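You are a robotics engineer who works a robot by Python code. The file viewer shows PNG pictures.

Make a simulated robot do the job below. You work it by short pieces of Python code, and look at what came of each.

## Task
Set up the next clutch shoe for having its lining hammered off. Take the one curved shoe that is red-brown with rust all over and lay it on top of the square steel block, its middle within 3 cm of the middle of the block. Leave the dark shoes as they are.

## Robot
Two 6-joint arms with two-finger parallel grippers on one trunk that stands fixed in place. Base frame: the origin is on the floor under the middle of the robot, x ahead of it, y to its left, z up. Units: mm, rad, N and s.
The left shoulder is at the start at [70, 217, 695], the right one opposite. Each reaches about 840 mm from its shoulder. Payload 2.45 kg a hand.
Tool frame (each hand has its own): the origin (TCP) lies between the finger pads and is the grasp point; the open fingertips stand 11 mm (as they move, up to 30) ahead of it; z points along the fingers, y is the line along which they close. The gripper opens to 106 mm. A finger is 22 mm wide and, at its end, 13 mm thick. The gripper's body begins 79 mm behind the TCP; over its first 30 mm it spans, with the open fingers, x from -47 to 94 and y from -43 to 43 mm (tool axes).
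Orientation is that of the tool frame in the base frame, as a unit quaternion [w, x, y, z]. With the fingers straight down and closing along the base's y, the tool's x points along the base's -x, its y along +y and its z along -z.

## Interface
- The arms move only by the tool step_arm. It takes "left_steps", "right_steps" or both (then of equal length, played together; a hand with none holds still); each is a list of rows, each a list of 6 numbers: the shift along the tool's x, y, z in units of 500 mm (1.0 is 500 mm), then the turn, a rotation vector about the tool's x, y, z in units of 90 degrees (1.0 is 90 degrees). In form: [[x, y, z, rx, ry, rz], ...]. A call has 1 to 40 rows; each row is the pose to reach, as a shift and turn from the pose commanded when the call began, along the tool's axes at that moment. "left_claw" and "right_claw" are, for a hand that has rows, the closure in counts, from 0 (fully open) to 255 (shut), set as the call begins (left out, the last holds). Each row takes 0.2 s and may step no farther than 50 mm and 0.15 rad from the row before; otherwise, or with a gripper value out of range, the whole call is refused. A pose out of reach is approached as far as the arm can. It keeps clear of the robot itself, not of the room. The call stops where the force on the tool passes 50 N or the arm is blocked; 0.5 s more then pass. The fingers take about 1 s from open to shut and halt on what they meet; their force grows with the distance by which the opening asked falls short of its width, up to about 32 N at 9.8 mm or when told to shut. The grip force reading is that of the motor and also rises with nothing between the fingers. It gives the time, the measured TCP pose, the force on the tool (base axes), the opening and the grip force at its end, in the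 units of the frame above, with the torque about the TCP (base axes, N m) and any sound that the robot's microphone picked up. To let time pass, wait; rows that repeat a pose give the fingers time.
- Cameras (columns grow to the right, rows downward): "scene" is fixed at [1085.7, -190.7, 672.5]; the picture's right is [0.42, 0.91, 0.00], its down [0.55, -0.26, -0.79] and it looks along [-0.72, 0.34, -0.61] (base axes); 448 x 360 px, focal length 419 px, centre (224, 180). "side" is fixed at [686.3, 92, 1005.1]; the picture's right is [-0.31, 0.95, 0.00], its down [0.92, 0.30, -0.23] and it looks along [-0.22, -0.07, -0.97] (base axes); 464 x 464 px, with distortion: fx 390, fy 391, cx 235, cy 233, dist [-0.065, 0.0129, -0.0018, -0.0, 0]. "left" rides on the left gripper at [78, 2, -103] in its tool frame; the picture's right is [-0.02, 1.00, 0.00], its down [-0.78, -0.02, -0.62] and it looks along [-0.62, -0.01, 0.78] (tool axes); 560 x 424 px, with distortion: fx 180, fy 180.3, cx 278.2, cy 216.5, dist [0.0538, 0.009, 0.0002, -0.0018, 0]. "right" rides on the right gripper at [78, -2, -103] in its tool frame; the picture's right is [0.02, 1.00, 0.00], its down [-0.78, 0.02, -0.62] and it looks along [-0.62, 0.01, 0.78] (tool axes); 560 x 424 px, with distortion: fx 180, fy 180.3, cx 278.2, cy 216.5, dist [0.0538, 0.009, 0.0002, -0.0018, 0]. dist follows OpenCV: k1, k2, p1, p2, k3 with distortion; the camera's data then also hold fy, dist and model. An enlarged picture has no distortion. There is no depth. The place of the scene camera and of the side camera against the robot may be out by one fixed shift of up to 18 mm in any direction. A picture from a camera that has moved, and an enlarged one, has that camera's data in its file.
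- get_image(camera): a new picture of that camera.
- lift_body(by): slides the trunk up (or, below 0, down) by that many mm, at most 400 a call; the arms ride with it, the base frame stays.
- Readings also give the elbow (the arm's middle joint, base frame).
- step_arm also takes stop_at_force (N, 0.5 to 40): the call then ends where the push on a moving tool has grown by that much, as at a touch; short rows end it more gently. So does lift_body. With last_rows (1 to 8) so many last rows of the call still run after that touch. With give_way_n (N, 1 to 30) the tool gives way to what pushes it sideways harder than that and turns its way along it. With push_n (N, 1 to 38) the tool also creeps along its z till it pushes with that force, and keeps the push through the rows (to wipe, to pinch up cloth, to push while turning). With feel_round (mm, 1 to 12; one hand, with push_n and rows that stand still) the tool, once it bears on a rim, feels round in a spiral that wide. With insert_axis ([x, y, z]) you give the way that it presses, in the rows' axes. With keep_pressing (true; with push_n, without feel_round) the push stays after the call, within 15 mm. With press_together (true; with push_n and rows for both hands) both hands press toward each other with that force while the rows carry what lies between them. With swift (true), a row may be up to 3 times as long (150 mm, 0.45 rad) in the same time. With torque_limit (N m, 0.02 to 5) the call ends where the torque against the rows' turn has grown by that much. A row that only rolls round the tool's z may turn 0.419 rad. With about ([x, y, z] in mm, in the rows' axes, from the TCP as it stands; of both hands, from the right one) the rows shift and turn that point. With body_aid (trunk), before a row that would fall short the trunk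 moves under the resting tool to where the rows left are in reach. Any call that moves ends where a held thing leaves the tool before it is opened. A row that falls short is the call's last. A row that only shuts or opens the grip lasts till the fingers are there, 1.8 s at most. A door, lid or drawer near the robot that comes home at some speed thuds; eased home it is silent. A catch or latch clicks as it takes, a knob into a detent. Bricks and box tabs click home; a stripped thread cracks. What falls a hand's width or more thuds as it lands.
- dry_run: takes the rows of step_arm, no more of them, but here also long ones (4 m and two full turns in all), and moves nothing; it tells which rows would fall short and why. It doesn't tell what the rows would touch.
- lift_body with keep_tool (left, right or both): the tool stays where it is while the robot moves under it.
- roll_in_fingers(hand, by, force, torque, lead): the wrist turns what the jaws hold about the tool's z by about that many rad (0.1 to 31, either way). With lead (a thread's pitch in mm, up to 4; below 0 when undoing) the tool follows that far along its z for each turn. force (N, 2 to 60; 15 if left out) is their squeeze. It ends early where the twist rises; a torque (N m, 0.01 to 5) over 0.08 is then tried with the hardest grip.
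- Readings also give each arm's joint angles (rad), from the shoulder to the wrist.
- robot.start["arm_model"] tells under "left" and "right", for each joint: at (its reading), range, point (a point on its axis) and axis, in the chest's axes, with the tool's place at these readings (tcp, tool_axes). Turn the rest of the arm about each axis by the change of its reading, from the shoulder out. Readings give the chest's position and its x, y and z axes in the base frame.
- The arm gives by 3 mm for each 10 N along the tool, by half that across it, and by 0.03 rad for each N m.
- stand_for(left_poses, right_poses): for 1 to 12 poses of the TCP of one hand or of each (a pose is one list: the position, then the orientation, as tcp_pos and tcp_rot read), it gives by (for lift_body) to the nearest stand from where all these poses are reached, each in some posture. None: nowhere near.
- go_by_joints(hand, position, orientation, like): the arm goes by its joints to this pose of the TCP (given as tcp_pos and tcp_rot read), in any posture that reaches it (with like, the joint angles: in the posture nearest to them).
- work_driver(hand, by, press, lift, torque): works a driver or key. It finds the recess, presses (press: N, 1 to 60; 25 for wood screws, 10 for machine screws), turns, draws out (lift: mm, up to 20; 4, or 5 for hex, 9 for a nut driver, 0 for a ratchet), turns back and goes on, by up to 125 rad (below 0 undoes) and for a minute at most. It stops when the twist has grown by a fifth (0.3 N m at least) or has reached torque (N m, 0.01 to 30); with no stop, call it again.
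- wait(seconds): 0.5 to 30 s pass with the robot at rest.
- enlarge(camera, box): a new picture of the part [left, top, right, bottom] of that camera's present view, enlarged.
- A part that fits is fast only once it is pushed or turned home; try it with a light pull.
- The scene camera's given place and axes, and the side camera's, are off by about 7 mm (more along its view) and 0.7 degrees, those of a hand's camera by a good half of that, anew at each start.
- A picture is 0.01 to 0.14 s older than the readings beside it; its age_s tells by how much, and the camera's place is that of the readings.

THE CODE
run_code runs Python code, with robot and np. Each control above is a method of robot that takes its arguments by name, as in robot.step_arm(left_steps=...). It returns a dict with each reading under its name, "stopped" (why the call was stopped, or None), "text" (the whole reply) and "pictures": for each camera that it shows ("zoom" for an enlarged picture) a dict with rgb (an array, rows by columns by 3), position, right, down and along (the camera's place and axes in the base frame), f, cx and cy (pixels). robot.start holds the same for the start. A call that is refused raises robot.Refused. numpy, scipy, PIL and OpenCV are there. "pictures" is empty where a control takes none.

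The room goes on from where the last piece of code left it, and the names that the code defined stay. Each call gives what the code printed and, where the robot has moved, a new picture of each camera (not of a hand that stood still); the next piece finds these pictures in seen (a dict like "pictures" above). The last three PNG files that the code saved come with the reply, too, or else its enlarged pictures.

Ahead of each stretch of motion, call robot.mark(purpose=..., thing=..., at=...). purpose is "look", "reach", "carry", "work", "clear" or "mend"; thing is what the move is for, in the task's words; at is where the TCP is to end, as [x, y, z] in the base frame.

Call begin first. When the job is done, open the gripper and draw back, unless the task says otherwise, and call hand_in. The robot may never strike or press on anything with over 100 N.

Request:
begin()

```text
The code runs in /workdir/runs/start0.
t: 0.0
left_tcp_pos: [279.2, 334.7, 247.8]
left_tcp_rot: [-0.001, 0.0, 1.0, 0.0]
left_wrist_force: [-0.5, 0.6, -0.3]
left_ft_torque: [0.0, 0.01, -0.02]
left_finger_gap: 106.1
left_finger_force: 0.1
left_joint angles: [-0.67, 1.166, 0.0, 2.211, 0.86, -1.25, 0.618]
left_elbow: [21.1, 489.8, 582.5]
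right_tcp_pos: [640.5, -216.3, 412.8]
right_tcp_rot: [-0.001, 0.0, 1.0, -0.001]
right_wrist_force: [0.1, 0.0, -0.1]
right_ft_torque: [-0.02, 0.03, 0.02]
right_finger_gap: 106.3
right_finger_force: 0.1
right_joint angles: [0.937, 0.0, 0.0, 1.004, 0.0, -1.939, 0.0]
right_elbow: [327.9, -218.8, 543.5]
trunk travel left (down, up): [-168.0, 772.0]
chest position: [1.6, 0.9, 695.3]
chest axes: [[1.0, 0.0, -0.0026], [0.0, 1.0, -0.0009], [0.0026, 0.0009, 1.0]]
at 0 s; pictures: scene, right, left, side
```

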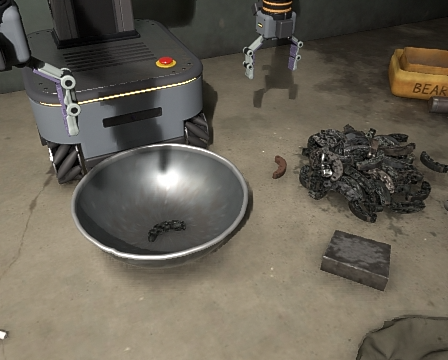

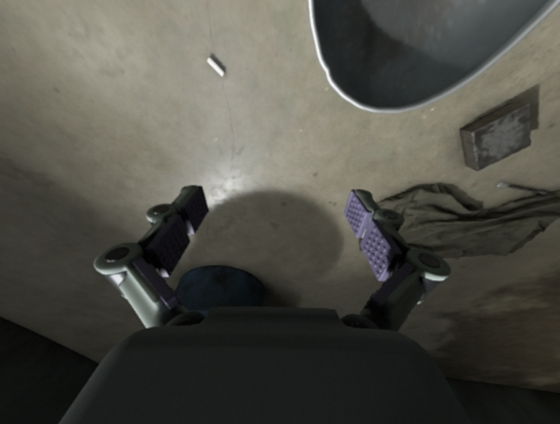

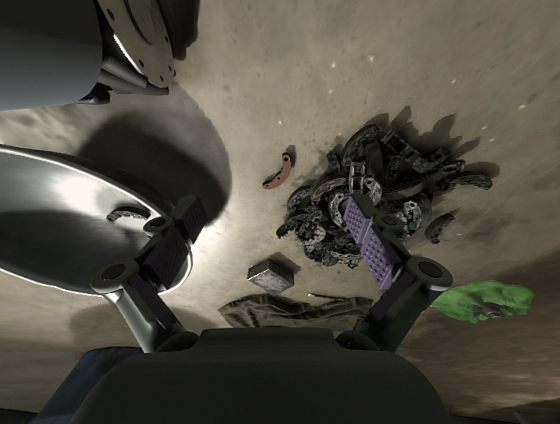

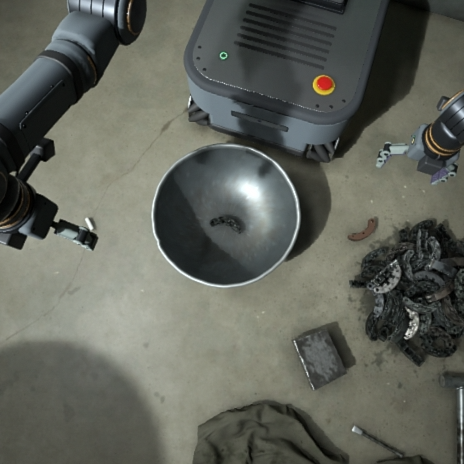

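```python
from PIL import Image
print(robot.start.keys())
for k,p in robot.start['pictures'].items():
    print(k,{a:(b if a!='rgb' else b.shape) for a,b in p.items()})
z1=robot.enlarge(camera='side',box=[335,200,395,260])
z2=robot.enlarge(camera='scene',box=[255,142,305,192])
z3=robot.enlarge(camera='left',box=[245,135,315,205])
for z in (z1,z2,z3):
    p=z['pictures']['zoom'];print({a:(b if a!='rgb' else b.shape) for a,b in p.items()})
print(robot.start['arm_model'])
```

```text
dict_keys(['stopped', 'text', 't', 'left_tcp_pos', 'left_tcp_rot', 'left_wrist_force', 'left_ft_torque', 'left_finger_gap', 'left_finger_force', 'left_joint angles', 'left_elbow', 'right_tcp_pos', 'right_tcp_rot', 'right_wrist_force', 'right_ft_torque', 'right_finger_gap', 'right_finger_force', 'right_joint angles', 'right_elbow', 'trunk travel left (down, up)', 'chest position', 'chest axes', 'pictures', 'arm_model'])
scene {'position': array([1085.7, -190.7,  672.5]), 'right': array([0.4234, 0.9059, 0.    ]), 'down': array([ 0.5511, -0.2576, -0.7937]), 'along': array([-0.7191,  0.3361, -0.6083]), 'f': 419.2, 'cx': 224.0, 'cy': 180.0, 'age_s': 0.113, 'rgb': (360, 448, 3)}
right {'position': array([ 561.2, -216.5,  514.8]), 'right': array([-0.0214,  0.9998, -0.0019]), 'down': array([0.7844, 0.018 , 0.62  ]), 'along': array([ 0.6199,  0.0118, -0.7846]), 'f': 180.0, 'cx': 278.2, 'cy': 216.5, 'fy': 180.3, 'dist': array([ 0.0538,  0.009 ,  0.0002, -0.0018,  0.    ]), 'model': 'radial', 'age_s': 0.104, 'rgb': (424, 560, 3)}
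left {'position': array([202.3, 336.3, 349.3]), 'right': array([ 0.0211,  0.9998, -0.0021]), 'down': array([ 0.7835, -0.0153,  0.6212]), 'along': array([ 0.6211, -0.0147, -0.7837]), 'f': 180.0, 'cx': 278.2, 'cy': 216.5, 'fy': 180.3, 'dist': array([ 0.0538,  0.009 ,  0.0002, -0.0018,  0.    ]), 'model': 'radial', 'age_s': 0.114, 'rgb': (424, 560, 3)}
side {'position': array([ 686.3,   92. , 1005.1]), 'right': array([-0.3119,  0.9501,  0.    ]), 'down': array([ 0.9245,  0.3035, -0.2308]), 'along': array([-0.2193, -0.072 , -0.973 ]), 'f': 390.0, 'cx': 235.0, 'cy': 233.0, 'fy': 391.0, 'dist': array([-0.065 ,  0.0129, -0.0018, -0.    ,  0.    ]), 'model': 'radial', 'age_s': 0.099, 'rgb': (464, 464, 3)}
{'position': array([ 686.3,   92. , 1005.1]), 'right': array([-0.3119,  0.9501,  0.    ]), 'down': array([ 0.9245,  0.3035, -0.2308]), 'along': array([-0.2193, -0.072 , -0.973 ]), 'f': 2947.2, 'cx': -759.2, 'cy': 253.6, 'age_s': 0.099, 'rgb': (464, 464, 3)}
{'position': array([1085.7, -190.7,  672.5]), 'right': array([0.4234, 0.9059, 0.    ]), 'down': array([ 0.5511, -0.2576, -0.7937]), 'along': array([-0.7191,  0.3361, -0.6083]), 'f': 3018.5, 'cx': -179.2, 'cy': 273.6, 'age_s': 0.113, 'rgb': (360, 448, 3)}
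{'position': array([202.3, 336.3, 349.3]), 'right': array([ 0.0211,  0.9998, -0.0021]), 'down': array([ 0.7835, -0.0153,  0.6212]), 'along': array([ 0.6211, -0.0147, -0.7837]), 'f': 1095.2, 'cx': 268.8, 'cy': 489.7, 'age_s': 0.114, 'rgb': (420, 560, 3)}
{'left': {'at': [-0.67056, 1.16658, 0.0, 2.21168, 0.86045, -1.25053, 0.61767], 'range': [[-1.15192, 2.96706], [-0.40143, 2.56563], [0.0, 0.0], [0.03491, 2.51327], [-2.86234, 2.86234], [-2.00713, 0.95993], [-3.00197, 3.00197]], 'point': [[68.2, 147.0, 0.8], [68.2, 216.0, 0.8], [46.4, 298.2, -26.7], [18.9, 489.8, -109.2], [107.0, 454.9, -159.6], [276.9, 334.4, -228.1], [277.1, 334.5, -283.1]], 'axis': [[0.0, -1.0, -0.0009], [0.7851, 0.0006, -0.6193], [0.0, 0.0, 0.0], [-0.5694, -0.3927, -0.7222], [-0.775, 0.5495, 0.3123], [-0.5792, -0.8152, -0.003], [-0.004, -0.0008, 1.0]], 'slides': [False, False, False, False, False, False, False], 'tcp': [277.7, 334.6, -445.1], 'tool_axes': [[-1.0, 0.0001, -0.004], [0.0001, 1.0, 0.0008], [0.004, 0.0008, -1.0]]}, 'right': {'at': [0.93742, 0.0, 0.0, 1.00374, 0.0, -1.93941, 0.0], 'range': [[-1.15192, 2.96706], [-0.40143, 2.56563], [0.0, 0.0], [0.03491, 2.51327], [-2.86234, 2.86234], [-2.00713, 0.95993], [-3.00197, 3.00197]], 'point': [[68.2, -148.3, 0.5], [68.2, -217.3, 0.4], [140.3, -217.3, -52.2], [326.0, -217.2, -151.2], [432.8, -217.2, -141.1], [637.0, -217.3, -61.3], [637.2, -217.2, -116.3]], 'axis': [[0.0, -1.0, -0.0009], [-0.5897, 0.0007, -0.8076], [0.0, 0.0, 0.0], [0.0, -1.0, -0.0009], [0.9312, -0.0003, 0.3644], [0.0, -1.0, -0.0009], [0.0043, 0.0009, -1.0]], 'slides': [False, False, False, False, False, False, False], 'tcp': [637.9, -217.1, -278.3], 'tool_axes': [[-1.0, 0.0, -0.0043], [0.0, 1.0, 0.0009], [0.0043, 0.0009, -1.0]]}}
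at 0 s; pictures: 002_zoom.png, 003_zoom.png, 004_zoom.png
```

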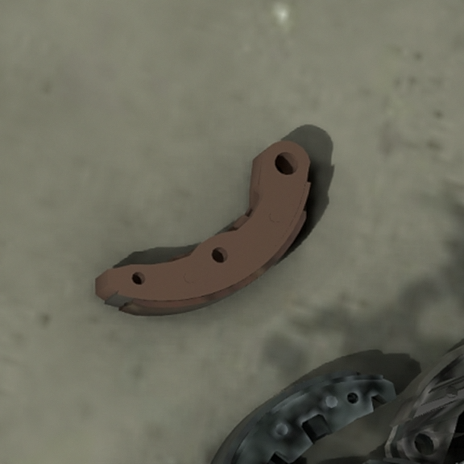

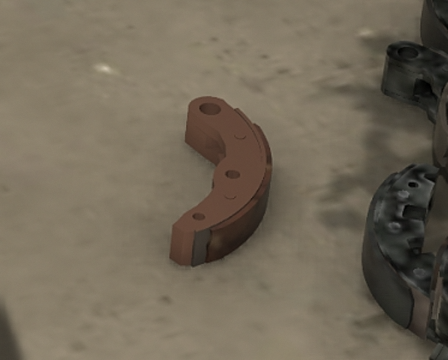

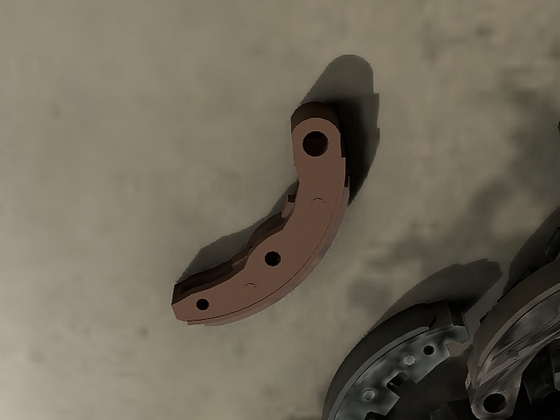

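```python
import cv2
def ray(p,u,v):
    if 'dist' in p and p.get('dist') is not None:
        K=np.array([[p['f'],0,p['cx']],[0,p.get('fy',p['f']),p['cy']],[0,0,1]])
        x,y=cv2.undistortPoints(np.array([[[u,v]]],float),K,np.array(p['dist'],float))[0,0]
    else:
        x=(u-p['cx'])/p['f'];y=(v-p['cy'])/p.get('fy',p['f'])
    d=np.array(p['right'])*x+np.array(p['down'])*y+np.array(p['along'])
    return np.array(p['position'],float),d/np.linalg.norm(d)
def tri(rs):
    A=np.zeros((3,3));b=np.zeros(3)
    for o,d in rs:
        M=np.eye(3)-np.outer(d,d);A+=M;b+=M@o
    X=np.linalg.solve(A,b)
    return X,[round(float(np.linalg.norm(np.cross(X-o,d))),1) for o,d in rs]
def onz(r,z):
    o,d=r;return o+d*(z-o[2])/d[2]
P1,P2,P3=[z['pictures']['zoom'] for z in (z1,z2,z3)]
pts={'big':[(286,163),(209,108),(315,143)],'mid':[(219,255),(232,174),(272,258)],'small':[(138,278),(199,216),(202,304)]}
np.set_printoptions(precision=1,suppress=True)
for k,v in pts.items():
    rs=[ray(p,*uv) for p,uv in zip((P1,P2,P3),v)]
    print(k,tri(rs),[onz(r,22) for r in rs])
b1=robot.enlarge(camera='side',box=[280,315,365,400])
b2=robot.enlarge(camera='scene',box=[310,220,400,300])
b3=robot.enlarge(camera='left',box=[235,245,305,305])
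```

```text
big (array([319.5, 341.2,  41.4]), [10.8, 14.5, 5.2]) [array([321.6, 352.2,  22. ]), array([285.3, 346.9,  22. ]), array([327.1, 347.1,  22. ])]
mid (array([356.8, 328.3,  39. ]), [10.8, 14.2, 5.1]) [array([360.6, 338. ,  22. ]), array([326.3, 332.3,  22. ]), array([365.2, 333.2,  22. ])]
small (array([372.9, 305.1,  37.8]), [10.3, 14.2, 5.6]) [array([377.1, 313.6,  22. ]), array([343.7, 307.8,  22. ]), array([381.6, 309.4,  22. ])]
at 0 s; pictures: 005_zoom.png, 006_zoom.png, 007_zoom.png
```

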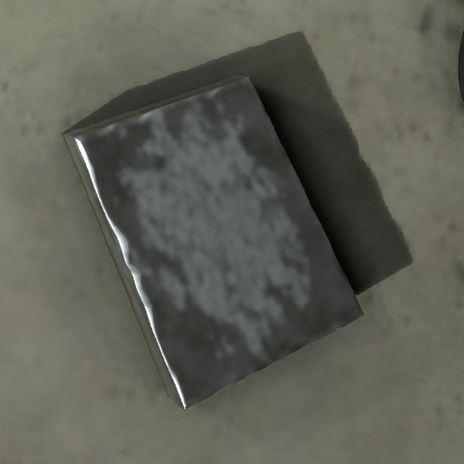

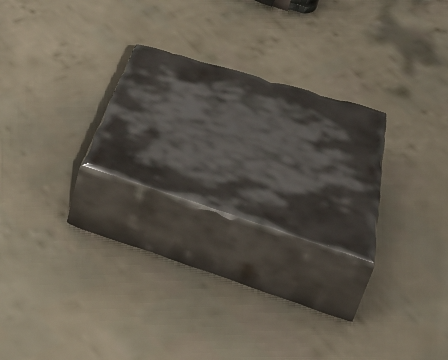

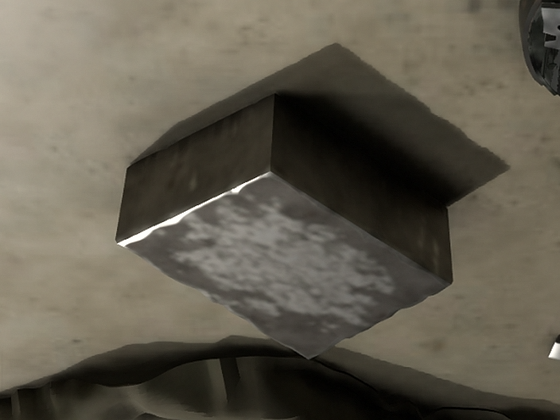

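```python
B1,B2,B3=[z['pictures']['zoom'] for z in (b1,b2,b3)]
cs={'A':[(76,137),(82,165),(117,243)],'B':[(248,78),(135,45),(271,172)],'C':[(363,314),(386,113),(452,283)],'D':[(185,408),(374,263),(312,358)]}
for k,v in cs.items():
    rs=[ray(p,*uv) for p,uv in zip((B1,B2,B3),v)]
    print(k,tri(rs),tri([rs[0],rs[2]]),[onz(r,45) for r in rs])
print('bottoms')
def height(p,top,bot):
    g=onz(ray(p,*bot),0)
    X,e=tri([ray(p,*top),(g,np.array([0,0,1.]))])
    return g,X,e
print('A side',height(B1,(76,137),(63,133)))
print('A scene',height(B2,(82,165),(68,222)))
print('D scene',height(B2,(374,263),(353,321)))
print('A left',height(B3,(117,243),(127,167)))
print('B left',height(B3,(271,172),(275,93)))
print('C left',height(B3,(452,283),(447,207)))
print('shoe',height(P2,(173,225),(170,259)),height(P2,(194,232),(191,266)))
for k,v in pts.items():
    rs=[ray(p,*uv) for p,uv in zip((P1,P2,P3),v)]
    print(k,tri([rs[0],rs[2]]))
r1=robot.enlarge(camera='right',box=[450,80,550,180])
```

```text
A (array([668.4, 231.8,  52.3]), [9.5, 11.8, 4.1]) (array([676.4, 235.5,  46.7]), [1.5, 1.5]) [array([676.8, 237.2,  45. ]), array([654.4, 228.9,  45. ]), array([678.4, 233.6,  45. ])]
B (array([619.1, 297.5,  54.1]), [10.3, 12.3, 4.0]) (array([627.6, 302.1,  47.5]), [1.4, 1.4]) [array([627.7, 304. ,  45. ]), array([602.7, 296.4,  45. ]), array([630.5, 300.4,  45. ])]
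C (array([700.4, 371.6,  53.3]), [10.2, 10.2, 2.4]) (array([709.5, 376.1,  46.7]), [2.0, 2.0]) [array([709.8, 378.7,  45. ]), array([687. , 372.8,  45. ]), array([711.3, 374.3,  45. ])]
D (array([762.6, 309.1,  51.7]), [9.3, 10.5, 3.3]) (array([771.5, 312.9,  46.3]), [1.1, 1.1]) [array([771.8, 314.3,  45. ]), array([751.1, 307.3,  45. ]), array([773.3, 311.8,  45. ])]
bottoms
A side (array([676.6, 237.6,   0. ]), array([676.7, 237.6,  41.8]), [0.1, 0.1])
A scene (array([649.4, 232.6,   0. ]), array([649.7, 232.9,  38.6]), [0.4, 0.4])
D scene (array([747.9, 312.4,   0. ]), array([747.8, 312.3,  38.7]), [0.0, 0.0])
A left (array([688.9, 230.6,   0. ]), array([689. , 230.9,  38.2]), [0.4, 0.4])
B left (array([638.2, 299.8,   0. ]), array([638.2, 299.8,  39.5]), [0.0, 0.0])
C left (array([722.2, 375.4,   0. ]), array([722.2, 375.3,  38.4]), [0.1, 0.1])
shoe (array([337.2, 301.2,   0. ]), array([337.2, 301.2,  15.6]), [0.0, 0.0]) (array([344.1, 306. ,   0. ]), array([344.1, 306. ,  15.6]), [0.0, 0.0])
big (array([324.4, 348.3,  30.6]), [1.6, 1.6])
mid (array([362.4, 334.8,  28.7]), [1.6, 1.6])
small (array([378.7, 311. ,  28.2]), [1.2, 1.2])
at 0 s; pictures: 008_zoom.png
```

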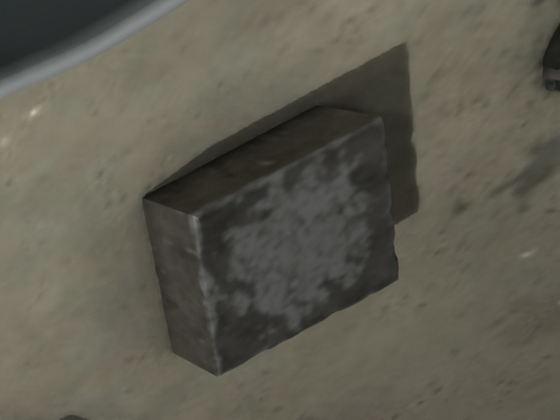

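```python
from scipy.optimize import least_squares
from scipy.spatial.transform import Rotation as Rot
R4=r1['pictures']['zoom']
obs=[] # cam, pic, name, uv
for k,v in cs.items():
    for c,p,uv in zip(('side','scene','left'),(B1,B2,B3),v): obs.append((c,p,k,uv))
for k,uv in zip('ABCD',[(196,216),(383,117),(398,280),(219,375)]): obs.append(('right',R4,k,uv))
for c,p,k,uv in [('side',B1,'a',(63,133)),('scene',B2,'a',(68,222)),('scene',B2,'d',(353,321)),('left',B3,'a',(127,167)),('left',B3,'b',(275,93)),('left',B3,'c',(447,207)),('right',R4,'a',(144,198)),('right',R4,'b',(318,106)),('right',R4,'d',(173,351))]: obs.append((c,p,k,uv))
for k,v in pts.items():
    for c,p,uv in zip(('side','scene','left'),(P1,P2,P3),v): obs.append((c,p,k,uv))
cams=['side','scene','left','right']
def unpack(x):
    X={}
    hb,hs=x[0],x[1]
    for i,k in enumerate('ABCD'):
        X[k]=np.r_[x[2+2*i:4+2*i],hb];X[k.lower()]=np.r_[x[2+2*i:4+2*i],0]
    for i,k in enumerate(pts): X[k]=np.r_[x[10+2*i:12+2*i],hs]
    C={c:x[16+6*i:22+6*i] for i,c in enumerate(cams)}
    return X,C,x[40:43]
def res(x):
    X,C,sh=unpack(x);r=[]
    for c,p,k,uv in obs:
        o,d=ray(p,*uv)
        o=o+C[c][:3]+(sh if c in('side','scene') else 0);d=Rot.from_rotvec(C[c][3:]).apply(d)
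        r+=list(np.cross(X[k]-o,d)/1.0)
    for c in cams:
        s=1 if c in('side','scene') else .55
        r+=list(C[c][:3]/(4.5*s))+list(C[c][3:]/(np.radians(.45)*s))
    r+=list(sh/8)
    return np.array(r)
x0=np.zeros(43);x0[:16]=[40,20,676,235,627,302,709,376,771,312,324,348,362,335,379,311]
s=least_squares(res,x0,x_scale='jac')
X,C,sh=unpack(s.x)
for k in X:print(k,X[k])
for c in C:print(c,C[c][:3],np.degrees(C[c][3:]))
print(sh,s.cost)
print('centre',np.mean([X[k] for k in 'ABCD'],0))
cov=np.linalg.inv(s.jac.T@s.jac);print(np.sqrt(np.diag(cov))[:16])
def cray(c,p,u,v):
    o,d=ray(p,u,v)
    return o+C[c][:3]+(sh if c in('side','scene') else 0),Rot.from_rotvec(C[c][3:]).apply(d)
hs=s.x[1]
print('outline left')
for uv in [(315,117),(292,135),(341,140),(345,190),(335,225),(310,265),(275,295),(230,315),(188,322),(173,305),(185,293),(228,282),(245,265),(258,243),(283,228),(297,200)]:
    print(uv,onz(cray('left',P3,*uv),hs))
```

```text
A [679.4 235.9  38.2]
a [679.4 235.9   0. ]
B [629.9 302.9  38.2]
b [629.9 302.9   0. ]
C [712.2 377.7  38.2]
c [712.2 377.7   0. ]
D [774.3 313.9  38.2]
d [774.3 313.9   0. ]
big [324.8 349.7  17.2]
mid [363.5 335.7  17.2]
small [380.1 311.7  17.2]
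side [-0.7 -2.   1.1] [-0.3  0.1  0.1]
scene [ 2.3  3.7 -3.5] [ 0.1 -0.7 -0.4]
left [-1.1  1.6 -2.6] [0.1 0.3 0.1]
right [ 0.6 -2.1 -0.5] [-0.2 -0.1 -0.1]
[ 5.2  5.5 -7.5] 9.592197723712236
centre [699.  307.6  38.2]
[0.6 1.9 2.7 2.5 2.7 2.6 2.9 2.8 3.  2.7 2.4 2.5 2.4 2.5 2.4 2.5]
outline left
(315, 117) [317.2 349.5  17.2]
(292, 135) [322.6 342.5  17.2]
(341, 140) [324.4 357.5  17.2]
(345, 190) [340.4 359.1  17.2]
(335, 225) [352.2 356.2  17.2]
(310, 265) [366.1 348.2  17.2]
(275, 295) [376.9 336.5  17.2]
(230, 315) [384.2 321.   17.2]
(188, 322) [386.6 306.6  17.2]
(173, 305) [380.  302.   17.2]
(185, 293) [375.5 306.3  17.2]
(228, 282) [371.8 320.9  17.2]
(245, 265) [365.7 326.8  17.2]
(258, 243) [357.9 331.2  17.2]
(283, 228) [352.9 339.4  17.2]
(297, 200) [343.5 344.   17.2]
at 0 s; pictures: none, as the robot has not moved
```

```python
S=robot.start['pictures']
np.set_printoptions(precision=3,suppress=True)
def Rof(yaw,tilt):
    # tool z leans toward heading 'yaw' by 'tilt' (deg)
    R0=np.diag([-1.,1,-1])
    return Rot.from_euler('z',yaw,degrees=True).as_matrix()@Rot.from_euler('y',-tilt,degrees=True).as_matrix()@R0
def quat(R):
    q=Rot.from_matrix(R).as_quat();return [float(q[3]),float(q[0]),float(q[1]),float(q[2])]
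def Rq(q): return Rot.from_quat([q[1],q[2],q[3],q[0]]).as_matrix()
print(Rof(0,30))
for tilt in (0,10,15,20,25,30,35):
    R=Rof(8,tilt);Rg=Rof(-35,tilt)
    tip=np.array([696,307,41.]);tipg=np.array([360.5,341.5,3.])
    off=np.array([0,0,11*np.sin(np.radians(tilt))])
    p=tip+off-R[:,2]*27;pg=tipg+off-Rg[:,2]*27
    a=robot.stand_for(left_poses=[list(p)+quat(R)])
    b=robot.stand_for(left_poses=[list(p)+quat(R),list(pg)+quat(Rg),list(p+[0,0,50])+quat(R),list(pg+[0,0,100])+quat(Rg)])
    print(tilt,p,pg,a['text'],'|',b['text'])
robot.enlarge(camera='side',box=[300,130,464,380])
robot.enlarge(camera='scene',box=[220,100,448,300])
robot.enlarge(camera='left',box=[200,100,400,300])
```

```text
[[-0.866  0.     0.5  ]
 [ 0.     1.     0.   ]
 [-0.5    0.    -0.866]]
0 [696. 307.  68.] [360.5 341.5  30. ] by: None | by: None
10 [691.357 306.347  69.5  ] [356.659 344.189  31.5  ] by: None | by: None
15 [689.08  306.027  69.927] [354.776 345.508  31.927] by: None | by: None
20 [686.855 305.715  70.134] [352.936 346.797  32.134] by: None | by: None
25 [684.7   305.412  70.119] [351.153 348.045  32.119] by: None | by: None
30 [682.631 305.121  69.883] [349.441 349.243  31.883] by: None | by: None
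35 [680.664 304.845  69.426] [347.814 350.383  31.426] by: None | by: None
at 0 s; pictures: scene, side, 023_zoom.png, 024_zoom.png, 025_zoom.png
```

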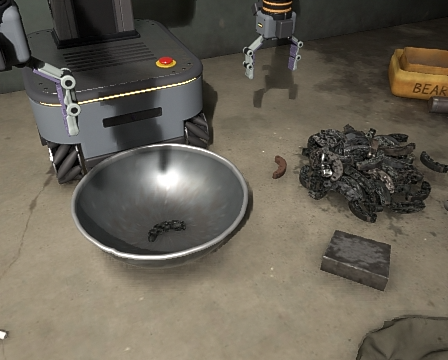

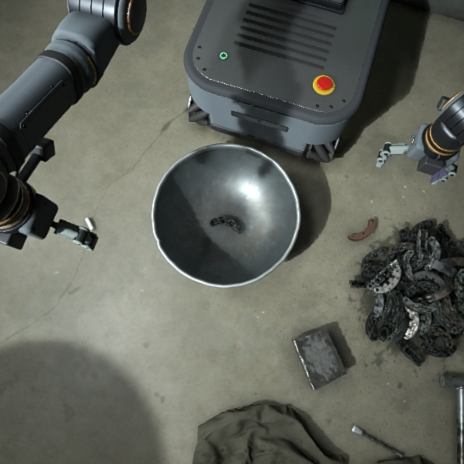

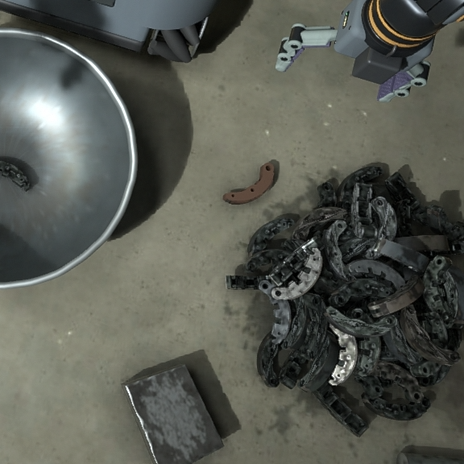

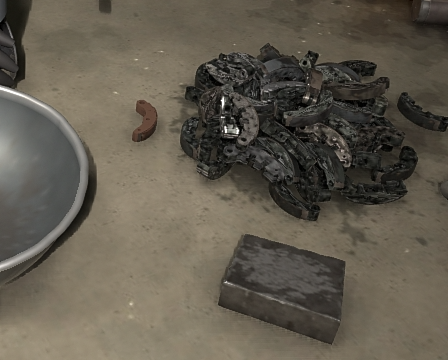

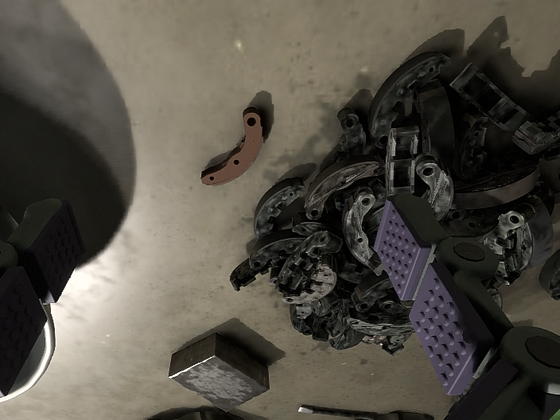

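```python
AM=robot.start['arm_model']
def fk(q,side='left',allpts=False):
    m=AM[side];R=np.eye(3);t=np.zeros(3);P=[]
    for i in range(7):
        a=np.array(m['axis'][i],float);pt=np.array(m['point'][i],float)
        P.append(R@pt+t)
        if np.linalg.norm(a)<.5: continue
        Ri=Rot.from_rotvec(a/np.linalg.norm(a)*(q[i]-m['at'][i])).as_matrix()
        t=R@(pt-Ri@pt)+t;R=R@Ri
    p=R@np.array(m['tcp'])+t;Rt=R@np.array(m['tool_axes']).T
    return (p,Rt,P) if allpts else (p,Rt)
idx=[0,1,3,4,5,6]
def ik(p,R,q0,by=0,side='left'):
    ch=np.array([1.6,.9,695.3+by]);Rc=np.array(robot.start['chest axes']).T
    pl=Rc.T@(np.array(p)-ch);Rl=Rc.T@R
    rg=np.array(AM[side]['range'])[idx]
    def f(x):
        q=np.zeros(7);q[idx]=x;a,b=fk(q,side)
        return np.r_[a-pl,200*Rot.from_matrix(b@Rl.T).as_rotvec()]
    s=least_squares(f,np.clip(np.array(q0)[idx],rg[:,0]+1e-3,rg[:,1]-1e-3),bounds=(rg[:,0],rg[:,1]))
    q=np.zeros(7);q[idx]=s.x
    return q,np.linalg.norm(s.fun)
q0=np.array(AM['left']['at'])
for tilt in (20,25,30,35,40,45,50):
    R=Rof(8,tilt);Rg=Rof(-35,tilt)
    tip=np.array([696,307,41.]);tipg=np.array([360.5,341.5,3.])
    off=np.array([0,0,11*np.sin(np.radians(tilt))])
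    p=tip+off-R[:,2]*27;pg=tipg+off-Rg[:,2]*27
    print(tilt,'place',ik(p,R,q0,-168),robot.stand_for(left_poses=[list(p)+quat(R)])['text'])
    for by in (-168,-100,-50):print('   grasp',by,ik(pg,Rg,q0,by))
    print('   ',robot.stand_for(left_poses=[list(pg)+quat(Rg)])['text'])
print(robot.stand_for(left_poses=[list(robot.start['left_tcp_pos'])+list(robot.start['left_tcp_rot'])]))
```

```text
20 place (array([ 0.781,  0.139,  0.   ,  0.672,  0.087, -1.11 ,  0.034]), np.float64(5.022169282989946e-13)) by: None
   grasp -168 (array([-0.557,  0.924,  0.   ,  1.917,  0.935, -0.914, -0.386]), np.float64(1.1083139738079947e-13))
   grasp -100 (array([-0.435,  0.638,  0.   ,  1.688,  0.829, -0.939, -0.64 ]), np.float64(3.072831225129619e-13))
   grasp -50 (array([-0.347,  0.508,  0.   ,  1.486,  0.797, -0.888, -0.801]), np.float64(2.38698608279085e-12))
    by: -100.0
25 place (array([ 0.667,  0.142,  0.   ,  0.841,  0.09 , -1.078,  0.051]), np.float64(1.1734473517584284e-12)) by: None
   grasp -168 (array([-0.636,  1.   ,  0.   ,  1.91 ,  1.026, -0.732, -0.411]), np.float64(4.4702844743088246e-13))
   grasp -100 (array([-0.484,  0.677,  0.   ,  1.675,  0.95 , -0.812, -0.71 ]), np.float64(2.2322296083864778e-13))
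   grasp -50 (array([-0.384,  0.536,  0.   ,  1.469,  0.939, -0.787, -0.896]), np.float64(1.6768708117409743e-11))
    by: -100.0
30 place (array([ 0.576,  0.145,  0.   ,  0.959,  0.088, -1.018,  0.067]), np.float64(8.639826260682264e-14)) by: None
   grasp -168 (array([-0.705,  1.053,  0.   ,  1.892,  1.137, -0.563, -0.483]), np.float64(2.41627030459934e-13))
   grasp -100 (array([-0.524,  0.702,  0.   ,  1.651,  1.096, -0.697, -0.822]), np.float64(1.2878790160435155e-12))
   grasp -50 (array([-0.412,  0.555,  0.   ,  1.439,  1.109, -0.698, -1.033]), np.float64(2.7045759238774876e-13))
    by: -100.0
35 place (array([ 0.499,  0.146,  0.   ,  1.045,  0.081, -0.94 ,  0.082]), np.float64(4.916611346435952e-13)) by: None
   grasp -168 (array([-0.757,  1.076,  0.   ,  1.864,  1.304, -0.423, -0.638]), np.float64(1.617963305603477e-13))
   grasp -100 (array([-0.554,  0.715,  0.   ,  1.616,  1.282, -0.603, -0.989]), np.float64(4.0309703830027344e-13))
   grasp -50 (array([-0.43 ,  0.565,  0.   ,  1.396,  1.315, -0.632, -1.218]), np.float64(1.857457026408708e-13))
    by: -100.0
40 place (array([ 0.432,  0.146,  0.   ,  1.108,  0.069, -0.849,  0.099]), np.float64(1.5445869557192146e-11)) by: None
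   grasp -168 (array([-0.789,  1.069,  0.   ,  1.826,  1.584, -0.329, -0.931]), np.float64(1.4221524444474157e-13))
   grasp -100 (array([-0.571,  0.714,  0.   ,  1.569,  1.514, -0.541, -1.216]), np.float64(4.046382028485227e-12))
   grasp -50 (array([-0.436,  0.565,  0.   ,  1.339,  1.55 , -0.6  , -1.445]), np.float64(8.767915676378906e-14))
    by: -100.0
45 place (array([ 0.374,  0.145,  0.   ,  1.15 ,  0.051, -0.746,  0.119]), np.float64(1.476171933475292e-12)) by: None
   grasp -168 (array([-0.8  ,  1.035,  0.   ,  1.779,  1.968, -0.301, -1.346]), np.float64(2.3703448423268037e-13))
   grasp -100 (array([-0.575,  0.701,  0.   ,  1.51 ,  1.775, -0.524, -1.483]), np.float64(4.3426057778930567e-13))
   grasp -50 (array([-0.43 ,  0.558,  0.   ,  1.268,  1.792, -0.607, -1.688]), np.float64(4.494881254767649e-12))
    by: -100.0
50 place (array([ 0.325,  0.143,  0.   ,  1.172,  0.026, -0.633,  0.142]), np.float64(3.2744386601353293e-13)) by: -100.0
   grasp -168 (array([-0.794,  0.985,  0.   ,  1.722,  2.311, -0.34 , -1.729]), np.float64(3.700936599053944e-13))
   grasp -100 (array([-0.566,  0.68 ,  0.   ,  1.44 ,  2.023, -0.551, -1.745]), np.float64(4.89962221084889e-13))
   grasp -50 (array([-0.41 ,  0.544,  0.   ,  1.18 ,  2.009, -0.655, -1.915]), np.float64(1.3974632698001645e-13))
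    by: -100.0
{'stopped': None, 'text': 'by: 0.0', 'by': 0.0, 'pictures': {}}
at 0 s; pictures: scene, side
```

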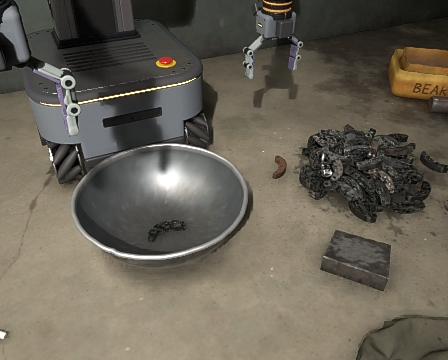

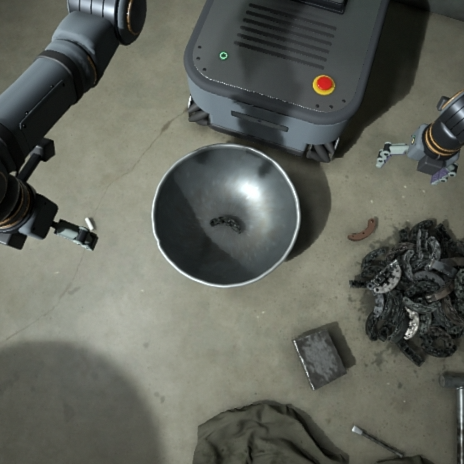

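```python
np.set_printoptions(precision=1,suppress=True)
Zs=robot.enlarge(camera='side',box=[335,195,445,305])['pictures']['zoom']
Zl=robot.enlarge(camera='left',box=[255,130,395,270])['pictures']['zoom']
Zc=robot.enlarge(camera='scene',box=[265,115,385,225])['pictures']['zoom']
for uv in [(330,415),(345,365),(380,325),(420,305),(462,305),(478,350),(520,280)]:
    print(uv,onz(cray('left',P3,*uv),17))
# bowl rim
for uv in [(299,215),(280,262),(290,180),(225,286),(153,215),(225,145)]:
    print('bowl',uv,[onz(cray('side',S['side'],*uv),z) for z in (100,140)])
print('base',onz(cray('side',S['side'],333,160),30),onz(cray('side',S['side'],345,120),230))
for tilt in (15,20,25,28,30):
    R=Rof(8,tilt)
    p=np.array([699,307.6,41.])+[0,0,11*np.sin(np.radians(tilt))]-R[:,2]*22
    q,e=ik(p,R,q0,-168);P=fk(q,allpts=True)[2]
    print(tilt,np.round(q,2).tolist(),round(e,2),np.linalg.norm(P[5]-P[1]))
print(max((np.linalg.norm(np.subtract(*[fk([.5,0,0,e,0,-1,0],allpts=True)[2][i] for i in (5,1)])),e) for e in np.arange(0.03,1,.02)))
```

```text
(330, 415) [426.1 355.6  17. ]
(345, 365) [404.9 360.6  17. ]
(380, 325) [389.2 372.2  17. ]
(420, 305) [381.8 385.4  17. ]
(462, 305) [382.  399.6  17. ]
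(478, 350) [399.8 406.7  17. ]
(520, 280) [373.1 418.1  17. ]
bowl (299, 215) [array([396.7, 156.4, 100. ]), array([409.8, 153.6, 140. ])]
bowl (280, 262) [array([519.8, 145.9, 100. ]), array([527.5, 143.6, 140. ])]
bowl (290, 180) [array([318. , 110.7, 100. ]), array([334.6, 110. , 140. ])]
bowl (225, 286) [array([612.8,  41.9, 100. ]), array([616.2,  44.3, 140. ])]
bowl (153, 215) [array([ 506.6, -176.8,  100. ]), array([ 514.8, -164.6,  140. ])]
bowl (225, 145) [array([279.5, -70.7, 100. ]), array([297.8, -63.3, 140. ])]
base [197.5 205.8  30. ] [199.  184.3 230. ]
15 [1.05, 0.13, 0.0, 0.19, 0.07, -0.97, 0.0] 3.24 622.9691346610093
20 [0.83, 0.14, 0.0, 0.58, 0.08, -1.06, 0.03] 0.0 611.2924057360635
25 [0.7, 0.14, 0.0, 0.77, 0.09, -1.04, 0.05] 0.0 597.0019362340659
28 [0.64, 0.14, 0.0, 0.85, 0.09, -1.01, 0.05] 0.0 589.2974842700561
30 [0.61, 0.14, 0.0, 0.9, 0.09, -0.99, 0.06] 0.0 584.5525475015999
(np.float64(622.9693110960133), np.float64(0.19000000000000003))
at 0 s; pictures: 043_zoom.png, 044_zoom.png, 045_zoom.png
```

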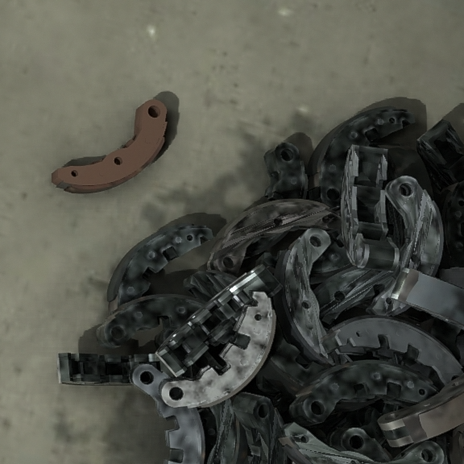

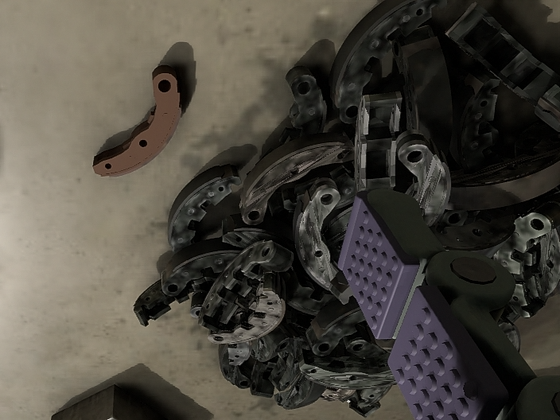

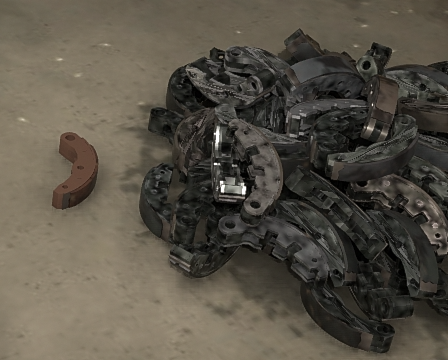

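```python
from scipy.spatial.transform import Slerp
last=robot.start
def pose(r=None):
    r=r or last
    return np.array(r['left_tcp_pos'],float),Rq(r['left_tcp_rot'])
def rows_of(poses,base=None):
    p0,R0=base or pose()
    return [list(map(float,np.r_[R0.T@(p-p0)/500,Rot.from_matrix(R0.T@R).as_rotvec()/(np.pi/2)])) for p,R in poses]
def line(p1,R1,n,base=None):
    p0,R0=base or pose()
    sl=Slerp([0,1],Rot.from_matrix([R0,R1]))
    out=[]
    for i in range(1,n+1):
        t=i/n;s=t*t*(3-2*t)
        out.append((p0+(np.array(p1)-p0)*s,sl(s).as_matrix()))
    return out
def show(r):
    print({k:r[k] for k in r if k.startswith('left') or k in('stopped','chest position','trunk travel left (down, up)','t','sound')})
TILT=28
Rg=Rof(-35,TILT)
cg=np.array([359.,342.,0])
# fingertip middle about 29 mm ahead of the TCP, its lower corner 3 mm over the floor
def grasp_tcp(c,R,tipd=29.,clear=3.):
    zt=clear+11*np.sin(np.radians(TILT))
    # pad centre line passes through the shoe's middle at z=11
    tip=np.array([c[0],c[1],11.])+R[:,2]*(11-zt)/(-R[2,2])
    return tip-R[:,2]*tipd
pg=grasp_tcp(cg,Rg);pre=pg-Rg[:,2]*65
print(pg,pre)
DROP=160
rows=rows_of(line(pre+[0,0,DROP],Rg,10))
print(robot.dry_run(left_steps=rows)['text'])
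robot.mark(purpose='reach',thing='red-brown rusty clutch shoe',at=[float(v) for v in pg])
last=robot.step_arm(left_steps=rows,left_claw=158);show(last)
if last['stopped'] is None:
    last=robot.lift_body(by=-DROP);show(last)
```

```text
[349.1 348.9  33.8] [324.1 366.4  91.2]
left hand would fall short: row 3, 4, 5, 6, 7, 8, 9, 10 (row 3: the arm can't take that pose from this posture; short by 5.0 mm and 0.052 rad; the last pose is in reach with the trunk moved by 50.0 mm; with body_aid the robot looks for a place from which the rows are in reach)
{'stopped': None, 't': 1.3, 'left_tcp_pos': [286.1, 338.4, 247.6], 'left_tcp_rot': [0.033, 0.045, 0.998, -0.012], 'left_wrist_force': [-0.5, -1.1, 0.0], 'left_ft_torque': [0.01, 0.01, 0.01], 'left_finger_gap': 40.3, 'left_finger_force': 0.0, 'left_joint angles': [-0.869, 1.614, 0.0, 2.215, 0.93, -0.829, 0.819], 'left_elbow': [101.5, 513.9, 678.7], 'left hand out of reach, approached as far as the arm can': "row 3 (row 3: the arm can't take that pose from this posture; short by 4.0 mm and 0.052 rad)", "left joints allow a turn about the tool's z of": [3.84, -2.269], 'trunk travel left (down, up)': [-168.0, 772.0], 'chest position': [2.1, 0.4, 694.3]}
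{'stopped': None, 't': 3.7, 'left_tcp_pos': [286.9, 338.3, 88.1], 'left_tcp_rot': [0.035, 0.046, 0.998, -0.014], 'left_wrist_force': [0.4, 0.1, 0.9], 'left_ft_torque': [0.01, 0.01, 0.02], 'left_finger_gap': 40.3, 'left_finger_force': 0.1, 'left_joint angles': [-0.869, 1.613, 0.0, 2.213, 0.93, -0.824, 0.815], 'left_elbow': [98.1, 512.7, 520.4], 'trunk travel left (down, up)': [-8.0, 932.0], 'chest position': [1.8, 1.4, 535.2]}
at 4 s; pictures: scene, right, left, side
```

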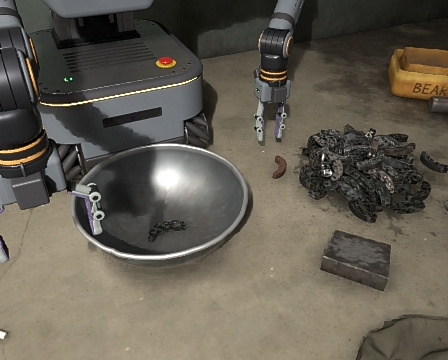

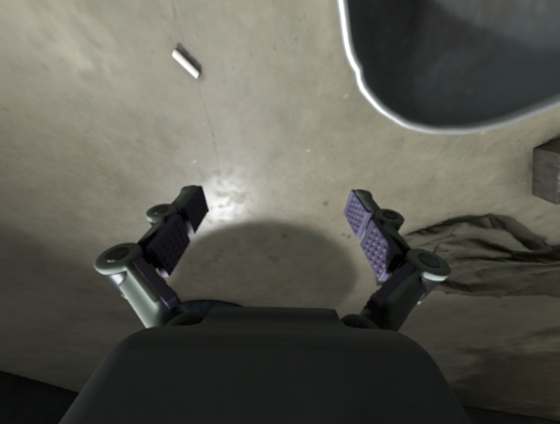

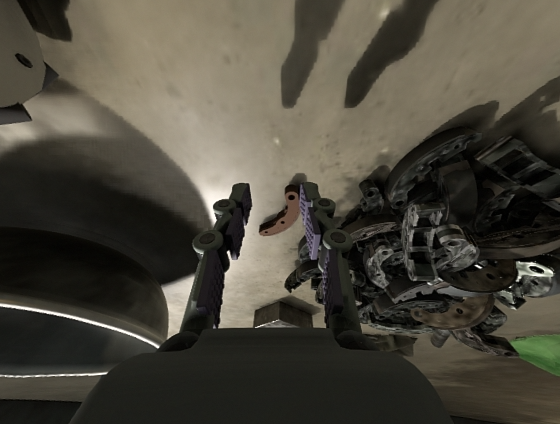

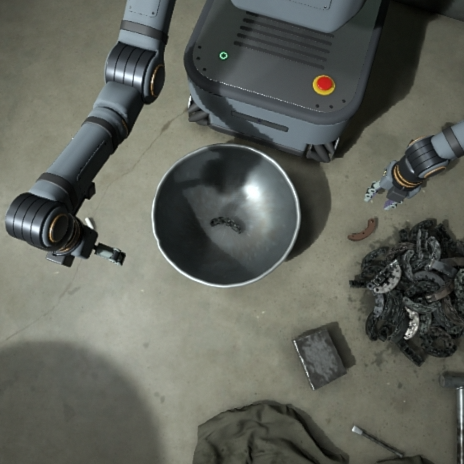

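```python
np.set_printoptions(precision=2,suppress=True)
L2=robot.enlarge(camera='left',box=[245,175,325,245])['pictures']['zoom']
print({a:b for a,b in L2.items() if a!='rgb'})
qn=np.array(last['left_joint angles'])
def track(poses,q,by=-160):
    for p,R in poses:
        q,e=ik(p,R,q,by);print(p.round(0),q,round(e,1))
    return q
for back in (65,45,30,0):
    print('back',back,ik(pg-Rg[:,2]*back,Rg,q0,-160))
for back in (45,30):
    ps=line(pg-Rg[:,2]*back,Rg,10)
    track(ps,qn)
    print(robot.dry_run(left_steps=rows_of(ps))['text'])
```

```text
{'position': array([203.2, 351. , 185.8]), 'right': array([ 0.12,  0.99, -0.02]), 'down': array([ 0.74, -0.07,  0.67]), 'along': array([ 0.67, -0.1 , -0.74]), 'f': 1084.1, 'cx': 239.0, 'cy': 248.7, 'age_s': 0.09}
back 65 (array([-0.95,  1.57,  0.  ,  1.98,  1.06, -0.28,  0.03]), np.float64(33.00333921349602))
back 45 (array([-0.98,  1.57,  0.  ,  1.98,  0.97, -0.23,  0.11]), np.float64(13.910672145304533))
back 30 (array([-0.94,  1.49,  0.  ,  1.97,  1.03, -0.27, -0.03]), np.float64(1.403416244410896e-13))
back 0 (array([-0.66,  1.  ,  0.  ,  1.88,  1.08, -0.64, -0.48]), np.float64(3.167202439969272e-12))
[288. 339.  88.] [-0.9   1.66  0.    2.21  0.92 -0.77  0.84] 0.0
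[292. 341.  87.] [-0.86  1.57  0.    2.2   0.9  -0.8   0.74] 1.8
[297. 343.  85.] [-0.88  1.57  0.    2.18  0.87 -0.75  0.69] 4.9
[303. 346.  83.] [-0.89  1.57  0.    2.16  0.85 -0.68  0.63] 8.3
[309. 350.  81.] [-0.91  1.57  0.    2.13  0.82 -0.6   0.56] 11.5
[316. 353.  79.] [-0.93  1.57  0.    2.09  0.82 -0.5   0.47] 13.8
[322. 356.  77.] [-0.95  1.57  0.    2.05  0.83 -0.4   0.38] 14.9
[327. 359.  75.] [-0.96  1.57  0.    2.01  0.88 -0.31  0.26] 14.8
[331. 360.  74.] [-0.97  1.57  0.    1.99  0.94 -0.25  0.16] 14.3
[332. 361.  74.] [-0.98  1.57  0.    1.98  0.97 -0.23  0.11] 13.9
left hand would fall short: row 2, 3, 4, 5, 6, 7, 8, 9, 10 (row 2: the arm can't take that pose from this posture; short by 5.0 mm and 0.052 rad; the last pose is in reach with the trunk moved by 50.0 mm; with body_aid the robot looks for a place from which the rows are in reach)
[288. 339.  87.] [-0.91  1.69  0.    2.2   0.92 -0.75  0.87] 0.0
[292. 340.  85.] [-0.87  1.57  0.    2.19  0.9  -0.8   0.74] 0.6
[298. 342.  82.] [-0.88  1.57  0.    2.18  0.87 -0.74  0.69] 2.4
[305. 345.  78.] [-0.9   1.57  0.    2.15  0.84 -0.66  0.63] 4.1
[312. 348.  74.] [-0.92  1.57  0.    2.12  0.81 -0.57  0.56] 5.2
[320. 350.  70.] [-0.95  1.57  0.    2.08  0.8  -0.46  0.48] 5.2
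[327. 353.  66.] [-0.97  1.57  0.    2.04  0.8  -0.36  0.39] 4.0
[332. 355.  63.] [-0.98  1.57  0.    2.    0.84 -0.28  0.3 ] 2.1
[336. 356.  61.] [-0.99  1.57  0.    1.98  0.88 -0.22  0.21] 0.2
[338. 357.  60.] [-1.04  1.66  0.    1.97  0.64 -0.15  0.49] 0.0
left hand would fall short: row 2, 3, 4, 5, 6, 7, 8, 9, 10 (row 2: the arm can't take that pose from this posture; short by 4.0 mm and 0.052 rad; another posture of the arm reaches the last pose; with body_aid the robot looks for a place from which the rows are in reach)
at 4 s; pictures: scene, side, 050_zoom.png
```

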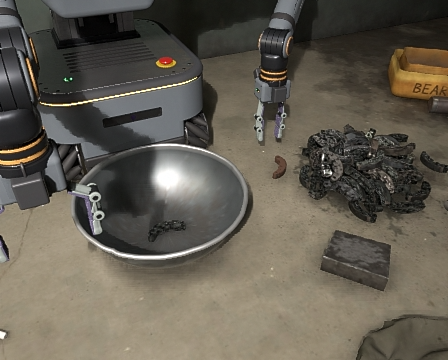

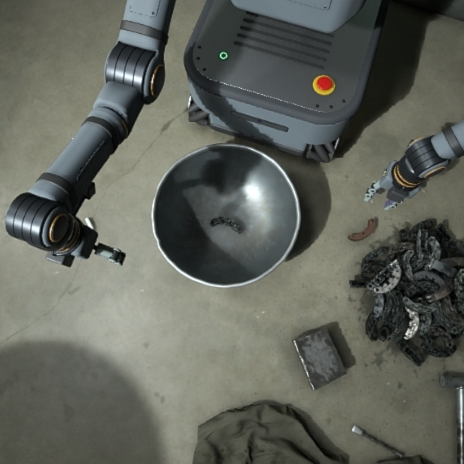

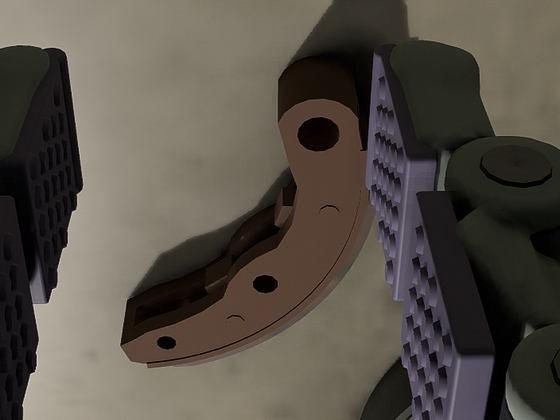

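```python
new={'big':(318,133),'mid':(265,284),'small':(166,343)}
for k,uv in new.items():
    print(k,tri([ray(L2,*uv),ray(P3,*pts[k][2])]),onz(ray(L2,*uv),17.2),onz(cray('left',L2,*uv),17.2),X[k])
p,R=pose()
def totool(pic,uv,y,p,R):
    o,d=ray(pic,*uv);o=R.T@(o-p);d=R.T@d
    return o+d*(y-o[1])/d[1]
for uv,y in [((374,53),20.15),((366,180),20.15),((404,158),20.15),((397,300),20.15),((67,54),-20.15),((82,188),-20.15),((47,302),-20.15)]:
    print(uv,totool(L2,uv,y,p,R))
for tilt in (24,26,28):
  for yaw in (-35,-30):
    R_=Rof(yaw,tilt)
    for dz in (0,25,40,55):
        print(tilt,yaw,dz,ik(pg+[0,0,dz],R_,q0,-160))
```

```text
big (array([330.6 , 347.32,  12.89]), [0.1, 0.1]) [327.41 347.35  17.2 ] [323.26 349.49  17.2 ] [324.83 349.67  17.23]
mid (array([368.44, 333.07,  15.39]), [0.1, 0.1]) [366.65 333.15  17.2 ] [361.59 335.62  17.2 ] [363.53 335.73  17.23]
small (array([384.8 , 308.59,  15.95]), [0.3, 0.3]) [383.34 308.62  17.2 ] [377.86 311.63  17.2 ] [380.08 311.69  17.23]
(374, 53) [ 0.66 20.15 39.34]
(366, 180) [-22.48  20.15  40.04]
(404, 158) [ 5.27 20.15  4.55]
(397, 300) [-13.85  20.15   0.77]
(67, 54) [ 14.94 -20.15  14.1 ]
(82, 188) [ -3.28 -20.15  11.83]
(47, 302) [  1.38 -20.15 -16.01]
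24 -35 0 (array([-0.62,  0.96,  0.  ,  1.9 ,  1.  , -0.77, -0.43]), np.float64(2.682184617805581e-13))
24 -35 25 (array([-0.7 ,  1.16,  0.  ,  1.97,  1.05, -0.67, -0.27]), np.float64(3.8216345683098385e-13))
24 -35 40 (array([-0.8 ,  1.38,  0.  ,  2.01,  1.06, -0.52, -0.1 ]), np.float64(2.1733810624392105e-13))
24 -35 55 (array([-0.87,  1.57,  0.  ,  2.04,  1.04, -0.42,  0.09]), np.float64(7.507490147557026))
24 -30 0 (array([-0.63,  0.95,  0.  ,  1.92,  0.93, -0.76, -0.29]), np.float64(4.0700717946038206e-13))
24 -30 25 (array([-0.71,  1.15,  0.  ,  1.99,  0.96, -0.66, -0.12]), np.float64(3.652524944998084e-13))
24 -30 40 (array([-0.81,  1.38,  0.  ,  2.04,  0.95, -0.52,  0.09]), np.float64(3.7064848982728914e-13))
24 -30 55 (array([-0.88,  1.57,  0.  ,  2.06,  0.89, -0.43,  0.31]), np.float64(7.5133697265065456))
26 -35 0 (array([-0.64,  0.98,  0.  ,  1.89,  1.04, -0.71, -0.45]), np.float64(1.9459216318951163e-13))
26 -35 25 (array([-0.74,  1.19,  0.  ,  1.97,  1.08, -0.59, -0.28]), np.float64(1.2885068731210686e-13))
26 -35 40 (array([-0.88,  1.48,  0.  ,  2.01,  1.04, -0.38, -0.01]), np.float64(2.715163662037342e-13))
26 -35 55 (array([-0.89,  1.57,  0.  ,  2.03,  1.02, -0.37,  0.1 ]), np.float64(9.936317528131887))
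26 -30 0 (array([-0.66,  0.97,  0.  ,  1.91,  0.95, -0.69, -0.31]), np.float64(1.2857260439274871e-13))
26 -30 25 (array([-0.75,  1.19,  0.  ,  1.99,  0.97, -0.58, -0.11]), np.float64(2.945369976217174e-14))
26 -30 40 (array([-0.89,  1.48,  0.  ,  2.03,  0.87, -0.39,  0.23]), np.float64(1.4140709845302871e-12))
26 -30 55 (array([-0.9 ,  1.57,  0.  ,  2.05,  0.84, -0.38,  0.35]), np.float64(9.949023976802687))
28 -35 0 (array([-0.66,  1.  ,  0.  ,  1.88,  1.08, -0.64, -0.48]), np.float64(3.167202439969272e-12))
28 -35 25 (array([-0.77,  1.22,  0.  ,  1.96,  1.11, -0.51, -0.29]), np.float64(2.4303080536193527e-13))
28 -35 40 (array([-0.94,  1.57,  0.  ,  2.  ,  0.95, -0.26,  0.14]), np.float64(1.1451162744448897))
28 -35 55 (array([-0.91,  1.57,  0.  ,  2.02,  1.01, -0.31,  0.1 ]), np.float64(12.037863365930127))
28 -30 0 (array([-0.68,  0.99,  0.  ,  1.91,  0.98, -0.63, -0.32]), np.float64(3.9888886222155076e-13))
28 -30 25 (array([-0.78,  1.22,  0.  ,  1.98,  0.97, -0.51, -0.1 ]), np.float64(2.0836176598222983e-13))
28 -30 40 (array([-0.95,  1.57,  0.  ,  2.03,  0.71, -0.28,  0.46]), np.float64(1.176979598461941))
28 -30 55 (array([-0.92,  1.57,  0.  ,  2.05,  0.77, -0.33,  0.41]), np.float64(12.059588794815523))
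at 4 s; pictures: none, as the robot has not moved
```

```python
TILT=26
Rg=Rof(-35,TILT)
cg=np.array([360.5,341.,0])
pg=grasp_tcp(cg,Rg,tipd=27.,clear=3.)
pre=pg+[0,0,30]
qpre,e=ik(pre,Rg,q0,-160);print(pg,qpre,e)
Rc=np.array(robot.start['chest axes']).T
def wfk(q,by=-160):
    a,b=fk(q);return Rc@a+np.array([1.6,.9,695.3+by]),Rc@b
print('model now',wfk(qn)[0],pose()[0])
def lowest(p,R):
    return min((p+R@np.array([x,y,27]))[2] for x in(-11,11) for y in(-33,33))
jp=[]
for i in range(1,13):
    t=i/12;s=t*t*(3-2*t)
    q=qn+(qpre-qn)*s;p,R=wfk(q);jp.append((p,R));print(p,round(lowest(p,R),1),R[:,2])
print(robot.dry_run(left_steps=rows_of(jp))['text'])
Rp=Rof(8,TILT);pp=grasp_tcp([699,307.6],Rp,27.,3.)+[0,0,38.2]
full=jp+line(pg,Rg,3,(pre,Rg))+line(pg+[20,-14,30],Rg,3,(pg,Rg))+line(np.array([450,280,150]),Rof(-10,TILT),6,(pg+[20,-14,30],Rg))+line(pp+[0,0,40],Rp,10,(np.array([450,280,150]),Rof(-10,TILT)))+line(pp,Rp,3,(pp+[0,0,40],Rp))
print(robot.dry_run(left_steps=rows_of(full))['text'])
```

```text
[352.07 346.9   32.09] [-0.73  1.19  0.    1.97  1.07 -0.6  -0.27] 1.0349641620777227e-13
model now [286.34 338.31  89.6 ] [286.9 338.3  88.1]
[287.69 338.4   89.02] 60.3 [ 0.07 -0.04 -1.  ]
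[291.43 338.68  87.44] 58.2 [ 0.09 -0.05 -0.99]
[297.08 339.14  85.09] 55.2 [ 0.11 -0.08 -0.99]
[304.14 339.81  82.22] 51.6 [ 0.13 -0.1  -0.99]
[312.09 340.68  79.03] 47.8 [ 0.17 -0.13 -0.98]
[320.4  341.74  75.71] 44.2 [ 0.2  -0.16 -0.97]
[328.57 342.91  72.4 ] 40.9 [ 0.24 -0.19 -0.95]
[336.11 344.1   69.26] 38.2 [ 0.28 -0.21 -0.94]
[342.59 345.19  66.46] 36.0 [ 0.31 -0.23 -0.92]
[347.63 346.09  64.18] 34.4 [ 0.34 -0.24 -0.91]
[350.91 346.69  62.65] 33.3 [ 0.35 -0.25 -0.9 ]
[352.08 346.9   62.09] 33.0 [ 0.36 -0.25 -0.9 ]
left hand would fall short: row 3 (row 3: the arm can't take that pose from this posture; short by 5.0 mm and 0.035 rad; another posture of the arm reaches the last pose; with body_aid the robot looks for a place from which the rows are in reach)
left hand would fall short: row 3 (row 3: the arm can't take that pose from this posture; short by 5.0 mm and 0.035 rad; another posture of the arm reaches the last pose; with body_aid the robot looks for a place from which the rows are in reach)
at 4 s; pictures: scene, side
```

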